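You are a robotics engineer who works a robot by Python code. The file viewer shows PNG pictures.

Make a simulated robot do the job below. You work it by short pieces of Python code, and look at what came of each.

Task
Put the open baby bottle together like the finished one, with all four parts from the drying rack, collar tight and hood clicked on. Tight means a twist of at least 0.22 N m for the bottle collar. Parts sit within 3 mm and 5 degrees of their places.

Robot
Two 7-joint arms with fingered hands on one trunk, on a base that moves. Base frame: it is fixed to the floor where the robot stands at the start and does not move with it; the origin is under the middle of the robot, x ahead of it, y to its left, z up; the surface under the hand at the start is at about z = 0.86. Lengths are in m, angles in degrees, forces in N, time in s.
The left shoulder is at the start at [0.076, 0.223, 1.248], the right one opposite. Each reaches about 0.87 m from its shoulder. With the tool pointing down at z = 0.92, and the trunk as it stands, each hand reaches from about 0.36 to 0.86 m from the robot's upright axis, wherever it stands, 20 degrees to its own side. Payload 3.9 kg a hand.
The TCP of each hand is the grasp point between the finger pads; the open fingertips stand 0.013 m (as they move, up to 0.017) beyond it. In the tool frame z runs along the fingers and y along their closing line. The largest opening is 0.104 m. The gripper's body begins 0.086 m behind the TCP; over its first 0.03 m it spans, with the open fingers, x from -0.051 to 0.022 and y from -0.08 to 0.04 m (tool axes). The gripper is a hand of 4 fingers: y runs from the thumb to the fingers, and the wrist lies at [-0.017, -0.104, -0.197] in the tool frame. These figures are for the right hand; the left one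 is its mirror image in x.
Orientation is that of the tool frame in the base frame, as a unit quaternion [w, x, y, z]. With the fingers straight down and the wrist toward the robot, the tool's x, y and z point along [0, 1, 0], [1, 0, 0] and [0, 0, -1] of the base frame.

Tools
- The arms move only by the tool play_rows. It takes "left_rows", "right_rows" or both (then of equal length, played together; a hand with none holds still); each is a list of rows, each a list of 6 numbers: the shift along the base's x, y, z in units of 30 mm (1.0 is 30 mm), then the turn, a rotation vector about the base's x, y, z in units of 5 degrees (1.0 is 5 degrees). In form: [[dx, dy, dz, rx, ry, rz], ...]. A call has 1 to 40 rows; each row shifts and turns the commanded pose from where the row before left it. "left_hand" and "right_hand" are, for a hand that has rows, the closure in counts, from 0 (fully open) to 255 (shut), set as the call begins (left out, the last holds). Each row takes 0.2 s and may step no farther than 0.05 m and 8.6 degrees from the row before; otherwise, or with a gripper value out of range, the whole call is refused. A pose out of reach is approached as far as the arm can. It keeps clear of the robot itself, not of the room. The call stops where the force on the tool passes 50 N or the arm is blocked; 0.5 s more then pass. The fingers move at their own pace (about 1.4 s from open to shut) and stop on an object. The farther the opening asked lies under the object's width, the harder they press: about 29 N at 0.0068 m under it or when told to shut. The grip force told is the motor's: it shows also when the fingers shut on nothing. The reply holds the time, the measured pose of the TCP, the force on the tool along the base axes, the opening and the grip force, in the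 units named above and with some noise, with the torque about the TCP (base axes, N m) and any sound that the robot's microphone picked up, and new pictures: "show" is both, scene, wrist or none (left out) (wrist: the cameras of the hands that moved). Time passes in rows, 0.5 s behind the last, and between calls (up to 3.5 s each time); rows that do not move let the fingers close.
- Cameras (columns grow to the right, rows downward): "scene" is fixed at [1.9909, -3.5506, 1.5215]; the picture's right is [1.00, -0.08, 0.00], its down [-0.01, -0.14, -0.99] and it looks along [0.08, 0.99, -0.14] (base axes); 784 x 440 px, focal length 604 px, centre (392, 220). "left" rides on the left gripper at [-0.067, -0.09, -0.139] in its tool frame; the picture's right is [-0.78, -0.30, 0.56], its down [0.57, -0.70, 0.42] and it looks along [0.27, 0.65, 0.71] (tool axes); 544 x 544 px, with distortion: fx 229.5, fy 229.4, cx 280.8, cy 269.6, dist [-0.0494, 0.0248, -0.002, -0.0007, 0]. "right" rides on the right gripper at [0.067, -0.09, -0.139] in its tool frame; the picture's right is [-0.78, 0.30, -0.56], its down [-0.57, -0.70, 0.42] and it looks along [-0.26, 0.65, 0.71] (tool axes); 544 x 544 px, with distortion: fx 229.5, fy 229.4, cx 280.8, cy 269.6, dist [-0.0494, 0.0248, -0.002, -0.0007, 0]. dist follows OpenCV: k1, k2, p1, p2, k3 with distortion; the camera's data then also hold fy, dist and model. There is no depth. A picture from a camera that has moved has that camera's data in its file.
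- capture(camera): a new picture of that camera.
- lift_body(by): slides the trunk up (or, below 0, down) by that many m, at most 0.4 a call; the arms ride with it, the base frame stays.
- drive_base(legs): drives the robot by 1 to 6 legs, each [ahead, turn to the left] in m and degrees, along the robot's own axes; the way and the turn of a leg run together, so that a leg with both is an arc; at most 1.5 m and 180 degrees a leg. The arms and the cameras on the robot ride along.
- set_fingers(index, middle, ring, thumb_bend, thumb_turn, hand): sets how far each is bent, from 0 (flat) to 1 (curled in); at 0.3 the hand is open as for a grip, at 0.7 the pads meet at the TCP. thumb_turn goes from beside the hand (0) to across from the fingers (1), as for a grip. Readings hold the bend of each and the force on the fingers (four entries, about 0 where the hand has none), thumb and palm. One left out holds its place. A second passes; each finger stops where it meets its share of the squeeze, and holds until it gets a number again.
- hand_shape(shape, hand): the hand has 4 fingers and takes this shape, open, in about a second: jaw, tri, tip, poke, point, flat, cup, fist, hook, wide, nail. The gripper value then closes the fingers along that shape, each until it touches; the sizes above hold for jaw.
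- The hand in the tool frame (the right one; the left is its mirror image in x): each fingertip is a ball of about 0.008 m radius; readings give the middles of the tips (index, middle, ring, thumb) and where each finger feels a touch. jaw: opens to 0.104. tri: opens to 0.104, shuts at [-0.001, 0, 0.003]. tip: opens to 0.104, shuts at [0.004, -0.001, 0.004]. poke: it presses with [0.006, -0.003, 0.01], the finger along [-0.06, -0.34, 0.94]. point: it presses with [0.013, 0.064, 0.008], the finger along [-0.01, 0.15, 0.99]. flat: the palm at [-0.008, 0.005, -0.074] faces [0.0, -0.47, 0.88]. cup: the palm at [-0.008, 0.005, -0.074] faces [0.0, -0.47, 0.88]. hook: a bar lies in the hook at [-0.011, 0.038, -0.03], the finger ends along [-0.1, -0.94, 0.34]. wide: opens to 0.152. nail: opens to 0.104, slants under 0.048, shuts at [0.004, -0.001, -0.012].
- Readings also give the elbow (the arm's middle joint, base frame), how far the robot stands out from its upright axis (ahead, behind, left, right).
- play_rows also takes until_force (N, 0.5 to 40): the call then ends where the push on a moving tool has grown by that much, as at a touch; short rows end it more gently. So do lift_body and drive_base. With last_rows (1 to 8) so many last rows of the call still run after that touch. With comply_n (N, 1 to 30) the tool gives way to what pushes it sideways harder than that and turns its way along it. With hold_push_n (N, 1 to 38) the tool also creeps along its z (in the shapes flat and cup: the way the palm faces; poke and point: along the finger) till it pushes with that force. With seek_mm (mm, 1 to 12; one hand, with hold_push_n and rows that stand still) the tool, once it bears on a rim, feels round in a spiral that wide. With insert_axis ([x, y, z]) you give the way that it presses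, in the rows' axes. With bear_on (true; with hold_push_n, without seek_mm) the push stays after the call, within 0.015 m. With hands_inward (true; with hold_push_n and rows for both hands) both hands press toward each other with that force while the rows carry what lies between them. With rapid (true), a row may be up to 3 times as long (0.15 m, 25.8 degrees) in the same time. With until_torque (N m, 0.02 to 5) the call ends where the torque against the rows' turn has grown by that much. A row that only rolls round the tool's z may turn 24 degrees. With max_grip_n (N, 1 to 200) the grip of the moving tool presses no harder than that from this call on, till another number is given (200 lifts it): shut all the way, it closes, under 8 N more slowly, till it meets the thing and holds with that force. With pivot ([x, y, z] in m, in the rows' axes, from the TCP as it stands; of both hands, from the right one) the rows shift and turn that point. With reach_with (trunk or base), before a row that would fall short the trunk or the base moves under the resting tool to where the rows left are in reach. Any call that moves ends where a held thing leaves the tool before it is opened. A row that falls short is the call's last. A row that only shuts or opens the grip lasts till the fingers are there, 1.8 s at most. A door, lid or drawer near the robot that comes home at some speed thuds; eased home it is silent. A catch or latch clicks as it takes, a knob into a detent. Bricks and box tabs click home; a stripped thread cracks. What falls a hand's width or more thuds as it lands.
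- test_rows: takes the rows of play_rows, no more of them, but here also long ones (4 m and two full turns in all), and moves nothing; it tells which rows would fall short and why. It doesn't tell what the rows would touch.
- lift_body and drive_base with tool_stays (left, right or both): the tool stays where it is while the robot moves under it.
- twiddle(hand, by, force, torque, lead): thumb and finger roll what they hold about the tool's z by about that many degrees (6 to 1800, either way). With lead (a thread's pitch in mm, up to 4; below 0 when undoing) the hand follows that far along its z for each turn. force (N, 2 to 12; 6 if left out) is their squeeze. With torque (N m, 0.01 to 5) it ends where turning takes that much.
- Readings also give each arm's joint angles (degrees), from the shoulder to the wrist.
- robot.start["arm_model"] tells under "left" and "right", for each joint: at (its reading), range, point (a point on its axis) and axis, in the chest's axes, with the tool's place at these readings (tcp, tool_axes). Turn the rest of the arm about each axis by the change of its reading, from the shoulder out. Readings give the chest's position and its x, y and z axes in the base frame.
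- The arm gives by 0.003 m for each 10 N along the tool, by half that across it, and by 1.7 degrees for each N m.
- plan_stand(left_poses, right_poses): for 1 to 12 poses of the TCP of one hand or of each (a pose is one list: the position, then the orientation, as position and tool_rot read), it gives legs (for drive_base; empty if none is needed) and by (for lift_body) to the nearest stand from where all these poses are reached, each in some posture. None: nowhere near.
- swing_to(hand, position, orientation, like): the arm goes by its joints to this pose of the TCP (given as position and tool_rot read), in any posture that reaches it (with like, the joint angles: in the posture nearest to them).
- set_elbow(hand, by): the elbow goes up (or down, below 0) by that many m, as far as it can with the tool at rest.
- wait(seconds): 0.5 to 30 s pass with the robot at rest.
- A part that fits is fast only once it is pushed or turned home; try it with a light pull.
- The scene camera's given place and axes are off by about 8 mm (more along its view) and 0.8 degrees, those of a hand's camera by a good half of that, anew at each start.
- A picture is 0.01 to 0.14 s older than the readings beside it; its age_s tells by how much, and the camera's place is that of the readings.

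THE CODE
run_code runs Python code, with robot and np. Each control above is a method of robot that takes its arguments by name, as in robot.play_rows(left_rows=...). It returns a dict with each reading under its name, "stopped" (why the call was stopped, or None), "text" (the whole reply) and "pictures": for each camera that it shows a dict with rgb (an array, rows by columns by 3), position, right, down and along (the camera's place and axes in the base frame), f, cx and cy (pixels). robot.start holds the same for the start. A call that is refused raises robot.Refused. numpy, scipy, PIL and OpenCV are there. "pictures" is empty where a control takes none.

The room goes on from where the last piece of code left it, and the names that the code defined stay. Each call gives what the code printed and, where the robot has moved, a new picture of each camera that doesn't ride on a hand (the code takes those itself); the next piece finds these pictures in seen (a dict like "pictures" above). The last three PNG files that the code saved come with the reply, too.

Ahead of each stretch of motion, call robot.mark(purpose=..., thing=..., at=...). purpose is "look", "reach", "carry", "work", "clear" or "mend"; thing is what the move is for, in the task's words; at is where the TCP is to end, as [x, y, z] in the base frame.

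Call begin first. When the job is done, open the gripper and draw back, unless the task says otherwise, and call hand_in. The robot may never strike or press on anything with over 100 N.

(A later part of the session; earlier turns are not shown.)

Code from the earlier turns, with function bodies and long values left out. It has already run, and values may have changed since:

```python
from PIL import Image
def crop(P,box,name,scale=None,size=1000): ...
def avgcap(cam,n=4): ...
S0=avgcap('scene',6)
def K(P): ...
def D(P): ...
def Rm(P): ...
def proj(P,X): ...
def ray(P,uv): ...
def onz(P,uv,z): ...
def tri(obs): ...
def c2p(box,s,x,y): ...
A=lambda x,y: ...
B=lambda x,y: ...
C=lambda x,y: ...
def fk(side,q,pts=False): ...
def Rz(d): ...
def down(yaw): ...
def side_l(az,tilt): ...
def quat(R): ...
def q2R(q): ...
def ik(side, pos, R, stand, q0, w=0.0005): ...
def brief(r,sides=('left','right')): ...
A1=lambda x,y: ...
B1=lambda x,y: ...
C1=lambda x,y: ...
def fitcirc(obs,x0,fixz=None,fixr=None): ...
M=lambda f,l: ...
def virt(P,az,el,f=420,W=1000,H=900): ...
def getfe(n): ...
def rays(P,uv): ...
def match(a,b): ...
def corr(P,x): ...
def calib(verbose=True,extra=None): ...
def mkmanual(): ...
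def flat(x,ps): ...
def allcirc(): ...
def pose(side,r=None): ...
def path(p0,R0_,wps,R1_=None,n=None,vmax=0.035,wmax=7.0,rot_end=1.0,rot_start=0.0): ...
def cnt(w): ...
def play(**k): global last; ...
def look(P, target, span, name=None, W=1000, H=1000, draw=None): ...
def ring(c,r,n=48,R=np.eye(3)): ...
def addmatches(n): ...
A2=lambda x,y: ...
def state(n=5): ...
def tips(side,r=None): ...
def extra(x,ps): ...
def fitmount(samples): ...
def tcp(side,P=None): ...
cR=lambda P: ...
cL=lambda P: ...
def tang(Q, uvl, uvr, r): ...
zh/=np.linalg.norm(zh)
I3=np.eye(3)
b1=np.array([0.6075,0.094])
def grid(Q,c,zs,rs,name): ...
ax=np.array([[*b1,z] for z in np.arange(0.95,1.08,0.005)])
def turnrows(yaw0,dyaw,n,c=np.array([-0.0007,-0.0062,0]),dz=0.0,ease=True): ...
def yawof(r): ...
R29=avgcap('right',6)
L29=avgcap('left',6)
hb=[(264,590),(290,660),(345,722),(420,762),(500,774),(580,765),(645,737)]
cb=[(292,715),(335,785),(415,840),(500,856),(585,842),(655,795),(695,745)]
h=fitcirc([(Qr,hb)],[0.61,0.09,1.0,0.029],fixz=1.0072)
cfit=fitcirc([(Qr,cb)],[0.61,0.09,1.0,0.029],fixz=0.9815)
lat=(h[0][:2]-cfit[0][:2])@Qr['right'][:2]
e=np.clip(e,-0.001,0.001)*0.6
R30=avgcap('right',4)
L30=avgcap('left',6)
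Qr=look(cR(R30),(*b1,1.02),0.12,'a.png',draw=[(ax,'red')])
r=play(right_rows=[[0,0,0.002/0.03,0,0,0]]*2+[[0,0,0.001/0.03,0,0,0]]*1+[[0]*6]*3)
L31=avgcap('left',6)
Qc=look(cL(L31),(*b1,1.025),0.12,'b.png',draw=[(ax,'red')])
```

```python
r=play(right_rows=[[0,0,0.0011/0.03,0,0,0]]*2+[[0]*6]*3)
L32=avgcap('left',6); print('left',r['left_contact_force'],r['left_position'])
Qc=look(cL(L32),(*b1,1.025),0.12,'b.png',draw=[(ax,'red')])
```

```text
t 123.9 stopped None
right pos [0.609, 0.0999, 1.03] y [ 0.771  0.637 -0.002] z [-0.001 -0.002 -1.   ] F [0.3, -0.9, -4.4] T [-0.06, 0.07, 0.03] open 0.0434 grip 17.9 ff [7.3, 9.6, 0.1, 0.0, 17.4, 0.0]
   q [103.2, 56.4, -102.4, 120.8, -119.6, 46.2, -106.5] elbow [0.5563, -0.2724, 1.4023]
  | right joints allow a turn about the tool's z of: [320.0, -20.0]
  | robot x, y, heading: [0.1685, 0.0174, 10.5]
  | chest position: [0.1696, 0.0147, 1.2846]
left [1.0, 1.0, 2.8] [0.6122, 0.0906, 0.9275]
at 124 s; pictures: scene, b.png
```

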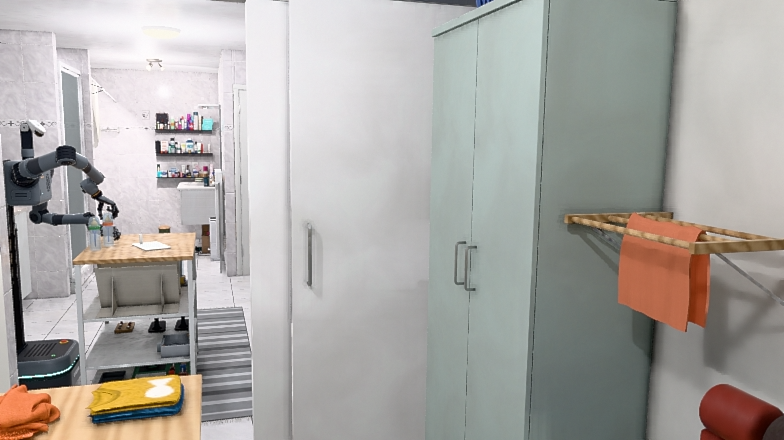

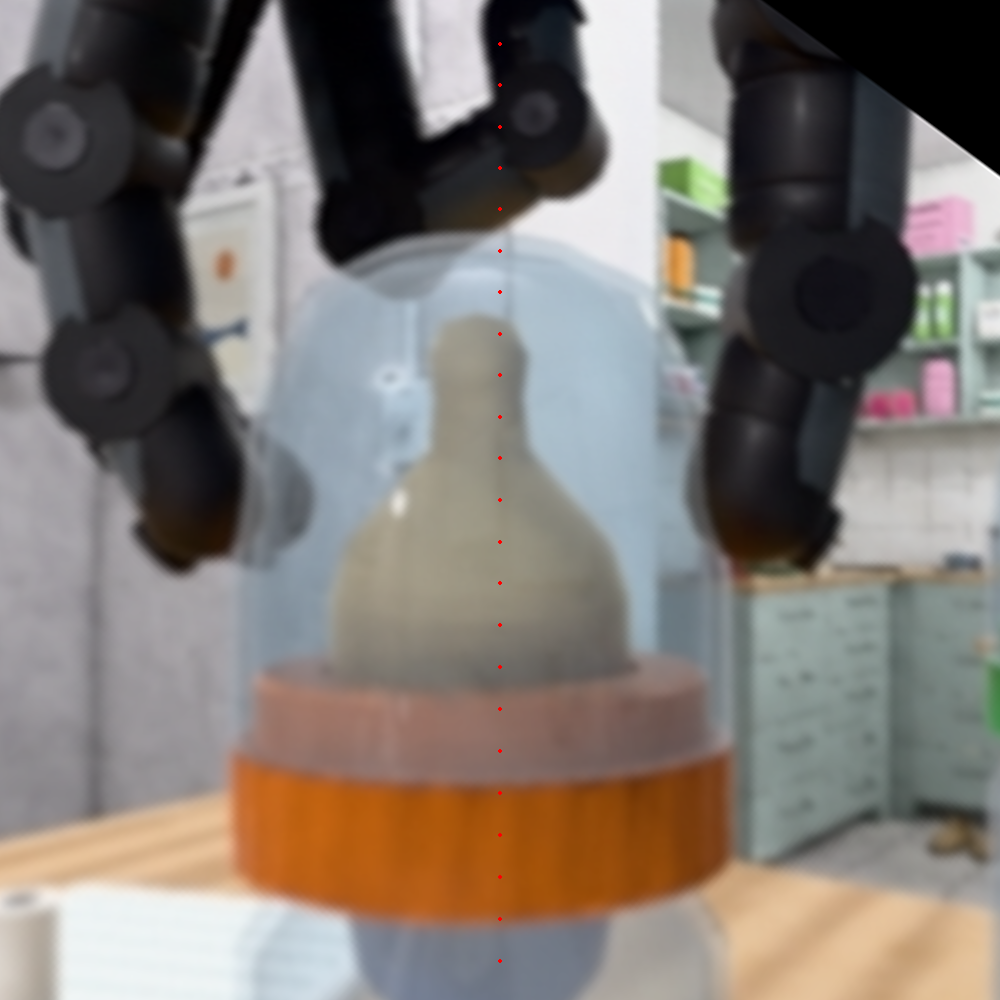

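```python
robot.mark(purpose="clear",thing="the finished bottle",at=[0.66,0.07,1.17])
r=play(right_rows=[[0,0,-0.003/0.03,0,0,0]])
r=play(right_rows=[[0]*6],right_hand=cnt(0.086))
z3=np.zeros(3)
rowsR=path(z3,I3,[[0.001,0,0.06],[0.05,-0.03,0.14]],n=8)
r=play(right_rows=rowsR,left_rows=[[0]*6]*8,left_hand=0)
print(r['left_fingertips'])
if r['left_opening']>0.095:
    back=-0.11*zh+[0,0,0.05]
    rowsL=path(z3,I3,[-0.055*zh+[0,0,0.008],back],n=7)
    print(robot.test_rows(left_rows=rowsL)['text'].split('\n')[0])
    robot.mark(purpose="clear",thing="the finished bottle",at=(np.array(r['left_position'])+back).round(3).tolist())
    r=play(left_rows=rowsL)
L33=avgcap('left',6); R33=avgcap('right',4); S33=avgcap('scene',6)
Qc=look(cL(L33),(0.60,0.04,0.965),0.27,'a.png')
Image.fromarray(R33['rgb']).resize((1088,1088),Image.LANCZOS).save("b.png")
im=Image.new('RGB',(1100,1210)); 
for i,S_ in enumerate([S0,S33]): im.paste(Image.fromarray(S_['rgb']).crop((80,205,180,260)).resize((1100,605),Image.BICUBIC),(0,605*i))
im.save('c.png')
```

```text
t 124.6 stopped None
right pos [0.6085, 0.0993, 1.0274] y [0.771 0.637 0.   ] z [ 0.  0. -1.] F [-1.7, -0.8, -0.4] T [-0.04, 0.04, 0.03] open 0.0433 grip 18.3 ff [7.6, 9.6, 0.0, 0.0, 17.9, 0.0]
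   q [103.0, 56.4, -102.5, 121.1, -120.2, 46.2, -106.0] elbow [0.5553, -0.2749, 1.4056]
  | right joints allow a turn about the tool's z of: [320.0, -20.0]
  | robot x, y, heading: [0.1685, 0.0174, 10.5]
  | chest position: [0.1694, 0.0146, 1.2846]
t 126.3 stopped None
right pos [0.6089, 0.0993, 1.0273] y [0.771 0.637 0.   ] z [ 0.  0. -1.] F [-0.5, -0.1, 0.4] T [-0.02, -0.01, 0.01] open 0.088 grip 0.1 ff [0.0, 0.0, 0.0, 0.0, 0.0, 0.1]
   q [103.0, 56.4, -102.5, 121.0, -120.3, 46.2, -106.0] elbow [0.5553, -0.2749, 1.4056]
  | right joints allow a turn about the tool's z of: [320.0, -20.0]
  | robot x, y, heading: [0.1685, 0.0174, 10.5]
  | chest position: [0.1695, 0.0146, 1.2846]
t 128.4 stopped None
left pos [0.6132, 0.0895, 0.9277] y [0.968 0.249 0.009] z [ 0.246 -0.947 -0.206] F [-0.2, 0.2, 0.5] T [0.0, -0.03, -0.02] open 0.0959 grip 0.0 ff [0.0, 0.1, 0.0, 0.0, 0.0, 0.0]
   q [-16.7, 18.1, -25.9, 116.6, 69.1, -25.9, 21.4] elbow [0.1198, 0.3113, 1.0108]
right pos [0.6588, 0.069, 1.1692] y [0.774 0.634 0.   ] z [ 0.  0. -1.] F [-0.1, -0.7, -0.2] T [0.03, -0.02, 0.04] open 0.088 grip 0.0 ff [0.0, 0.0, 0.0, 0.0, 0.0, 0.0]
   q [111.8, 72.2, -97.0, 115.7, -89.9, 49.2, -137.8] elbow [0.505, -0.3342, 1.4401]
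  | left joints allow a turn about the tool's z of: [0.0, -80.0]
  | right joints allow a turn about the tool's z of: [340.0, -20.0]
  | robot x, y, heading: [0.1685, 0.0174, 10.5]
  | chest position: [0.169, 0.0149, 1.2847]
[[-0.0119, 0.0577, 0.0036], [0.0105, 0.0599, 0.0036], [0.0349, 0.0602, 0.0012], [-0.0006, -0.0604, 0.0009]]
every row is in reach
t 130.4 stopped None
left pos [0.5832, 0.1947, 0.976] y [0.968 0.252 0.007] z [ 0.248 -0.947 -0.207] F [-0.7, 0.0, -0.1] T [-0.02, -0.03, 0.03] open 0.0959 grip 0.1 ff [0.0, 0.0, 0.0, 0.0, 0.0, 0.1]
   q [-22.4, 31.6, -10.5, 126.5, 87.8, -32.4, 19.4] elbow [0.0841, 0.3737, 1.0471]
  | left joints allow a turn about the tool's z of: [190.0, -190.0]
  | robot x, y, heading: [0.1685, 0.0174, 10.5]
  | chest position: [0.1689, 0.0152, 1.2847]
at 135 s; pictures: scene, a.png, b.png, c.png
```

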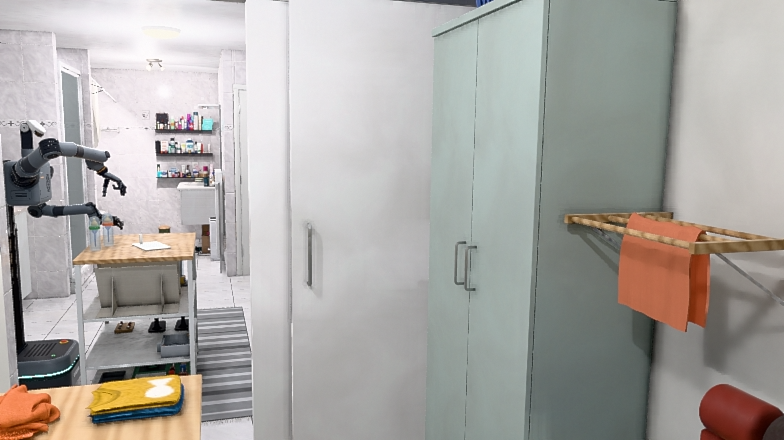

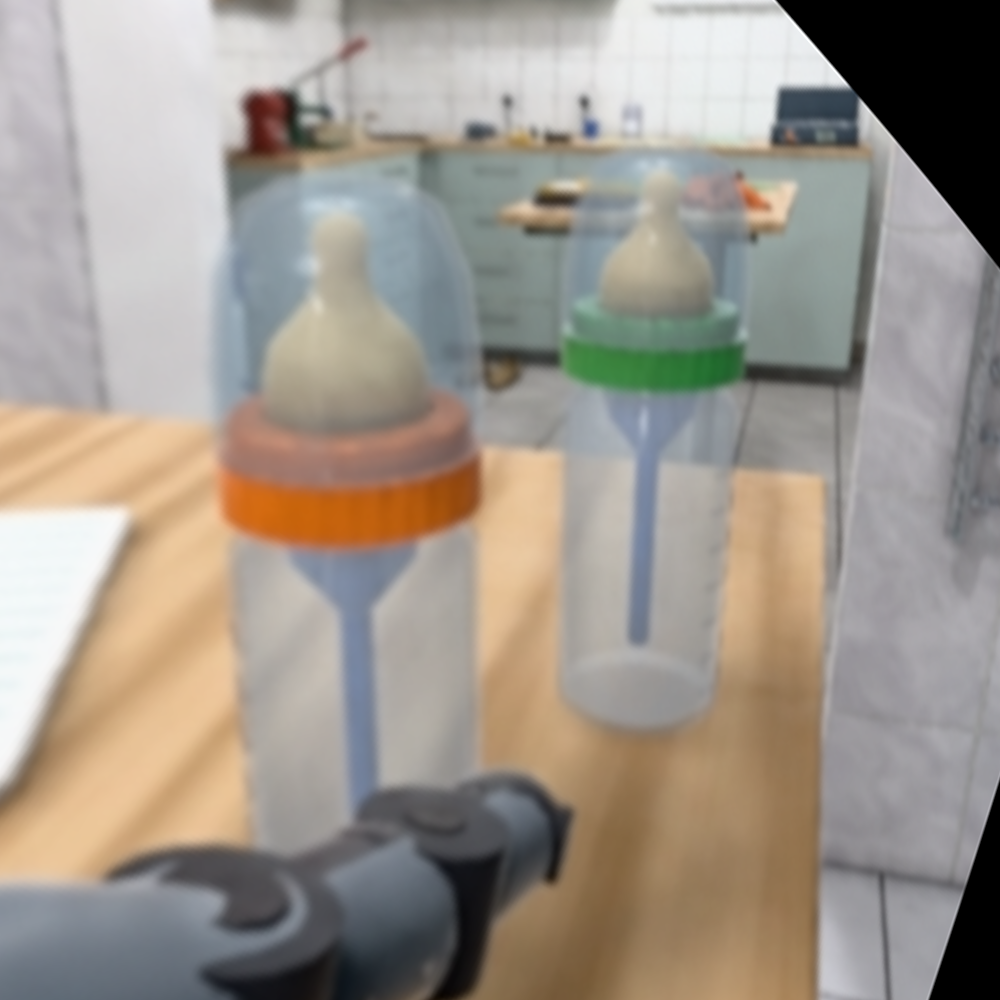

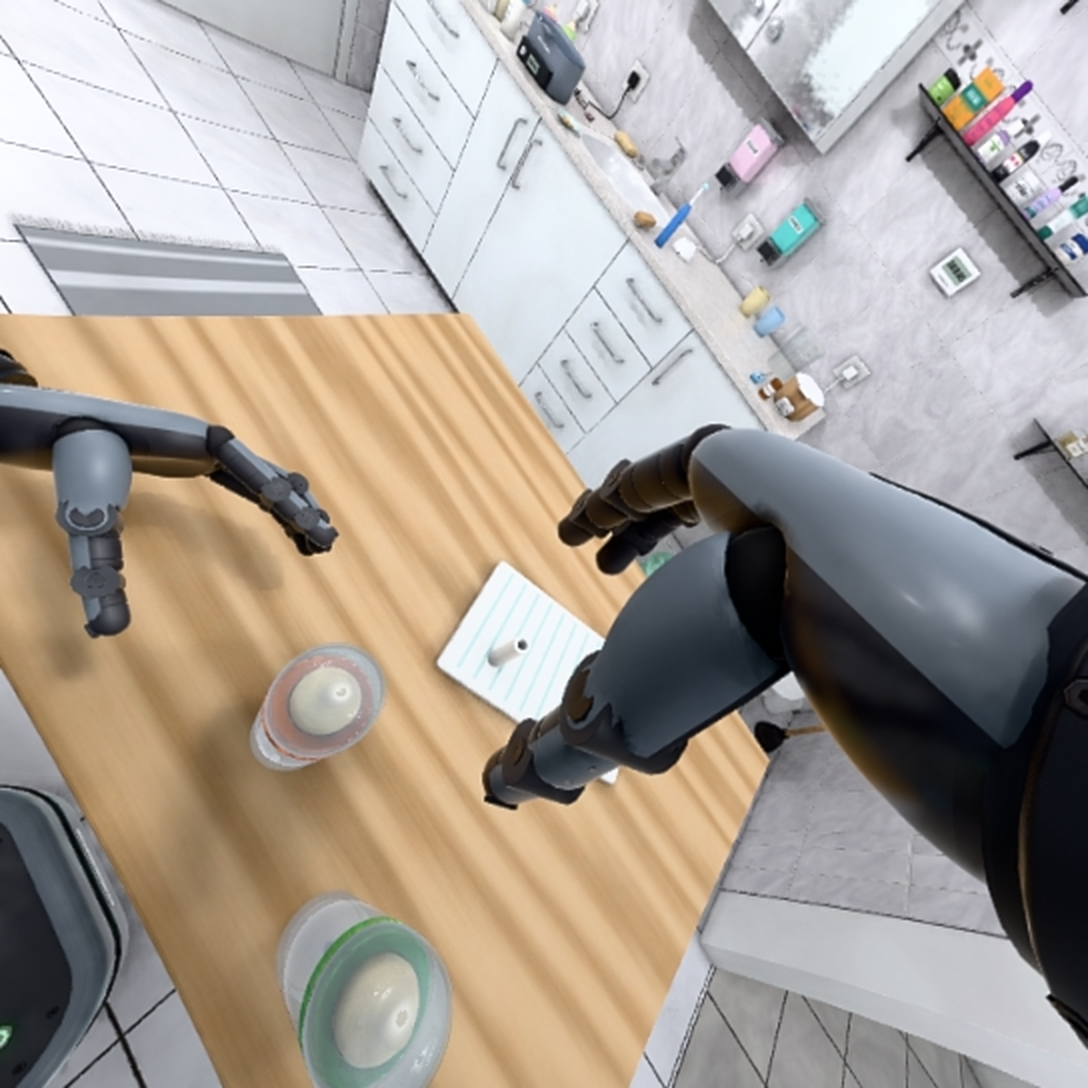

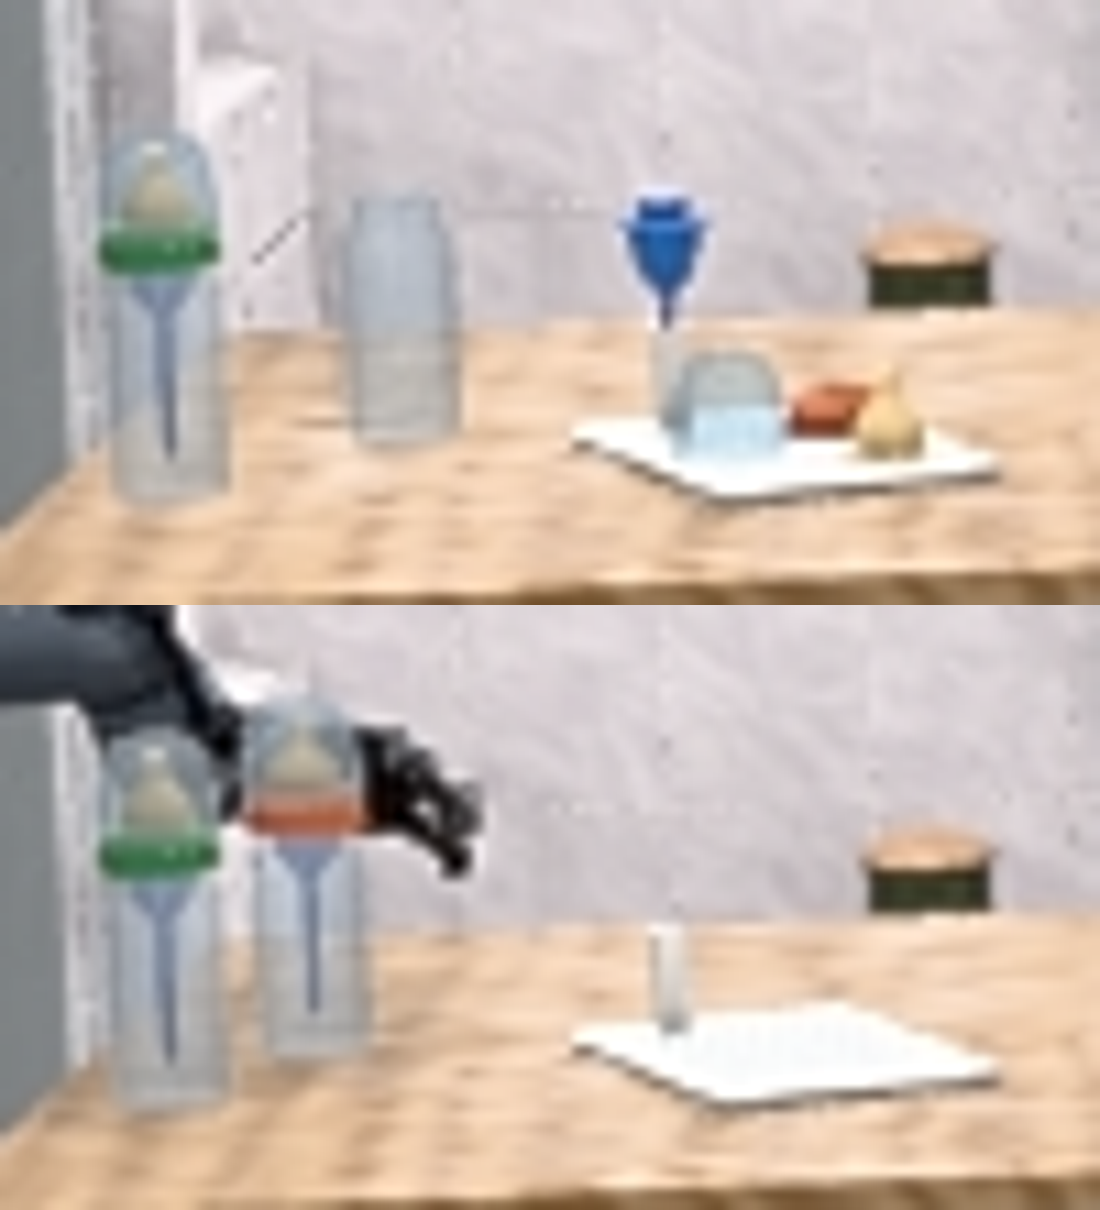

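Request:
hand_in()

```text
Handed in.
```

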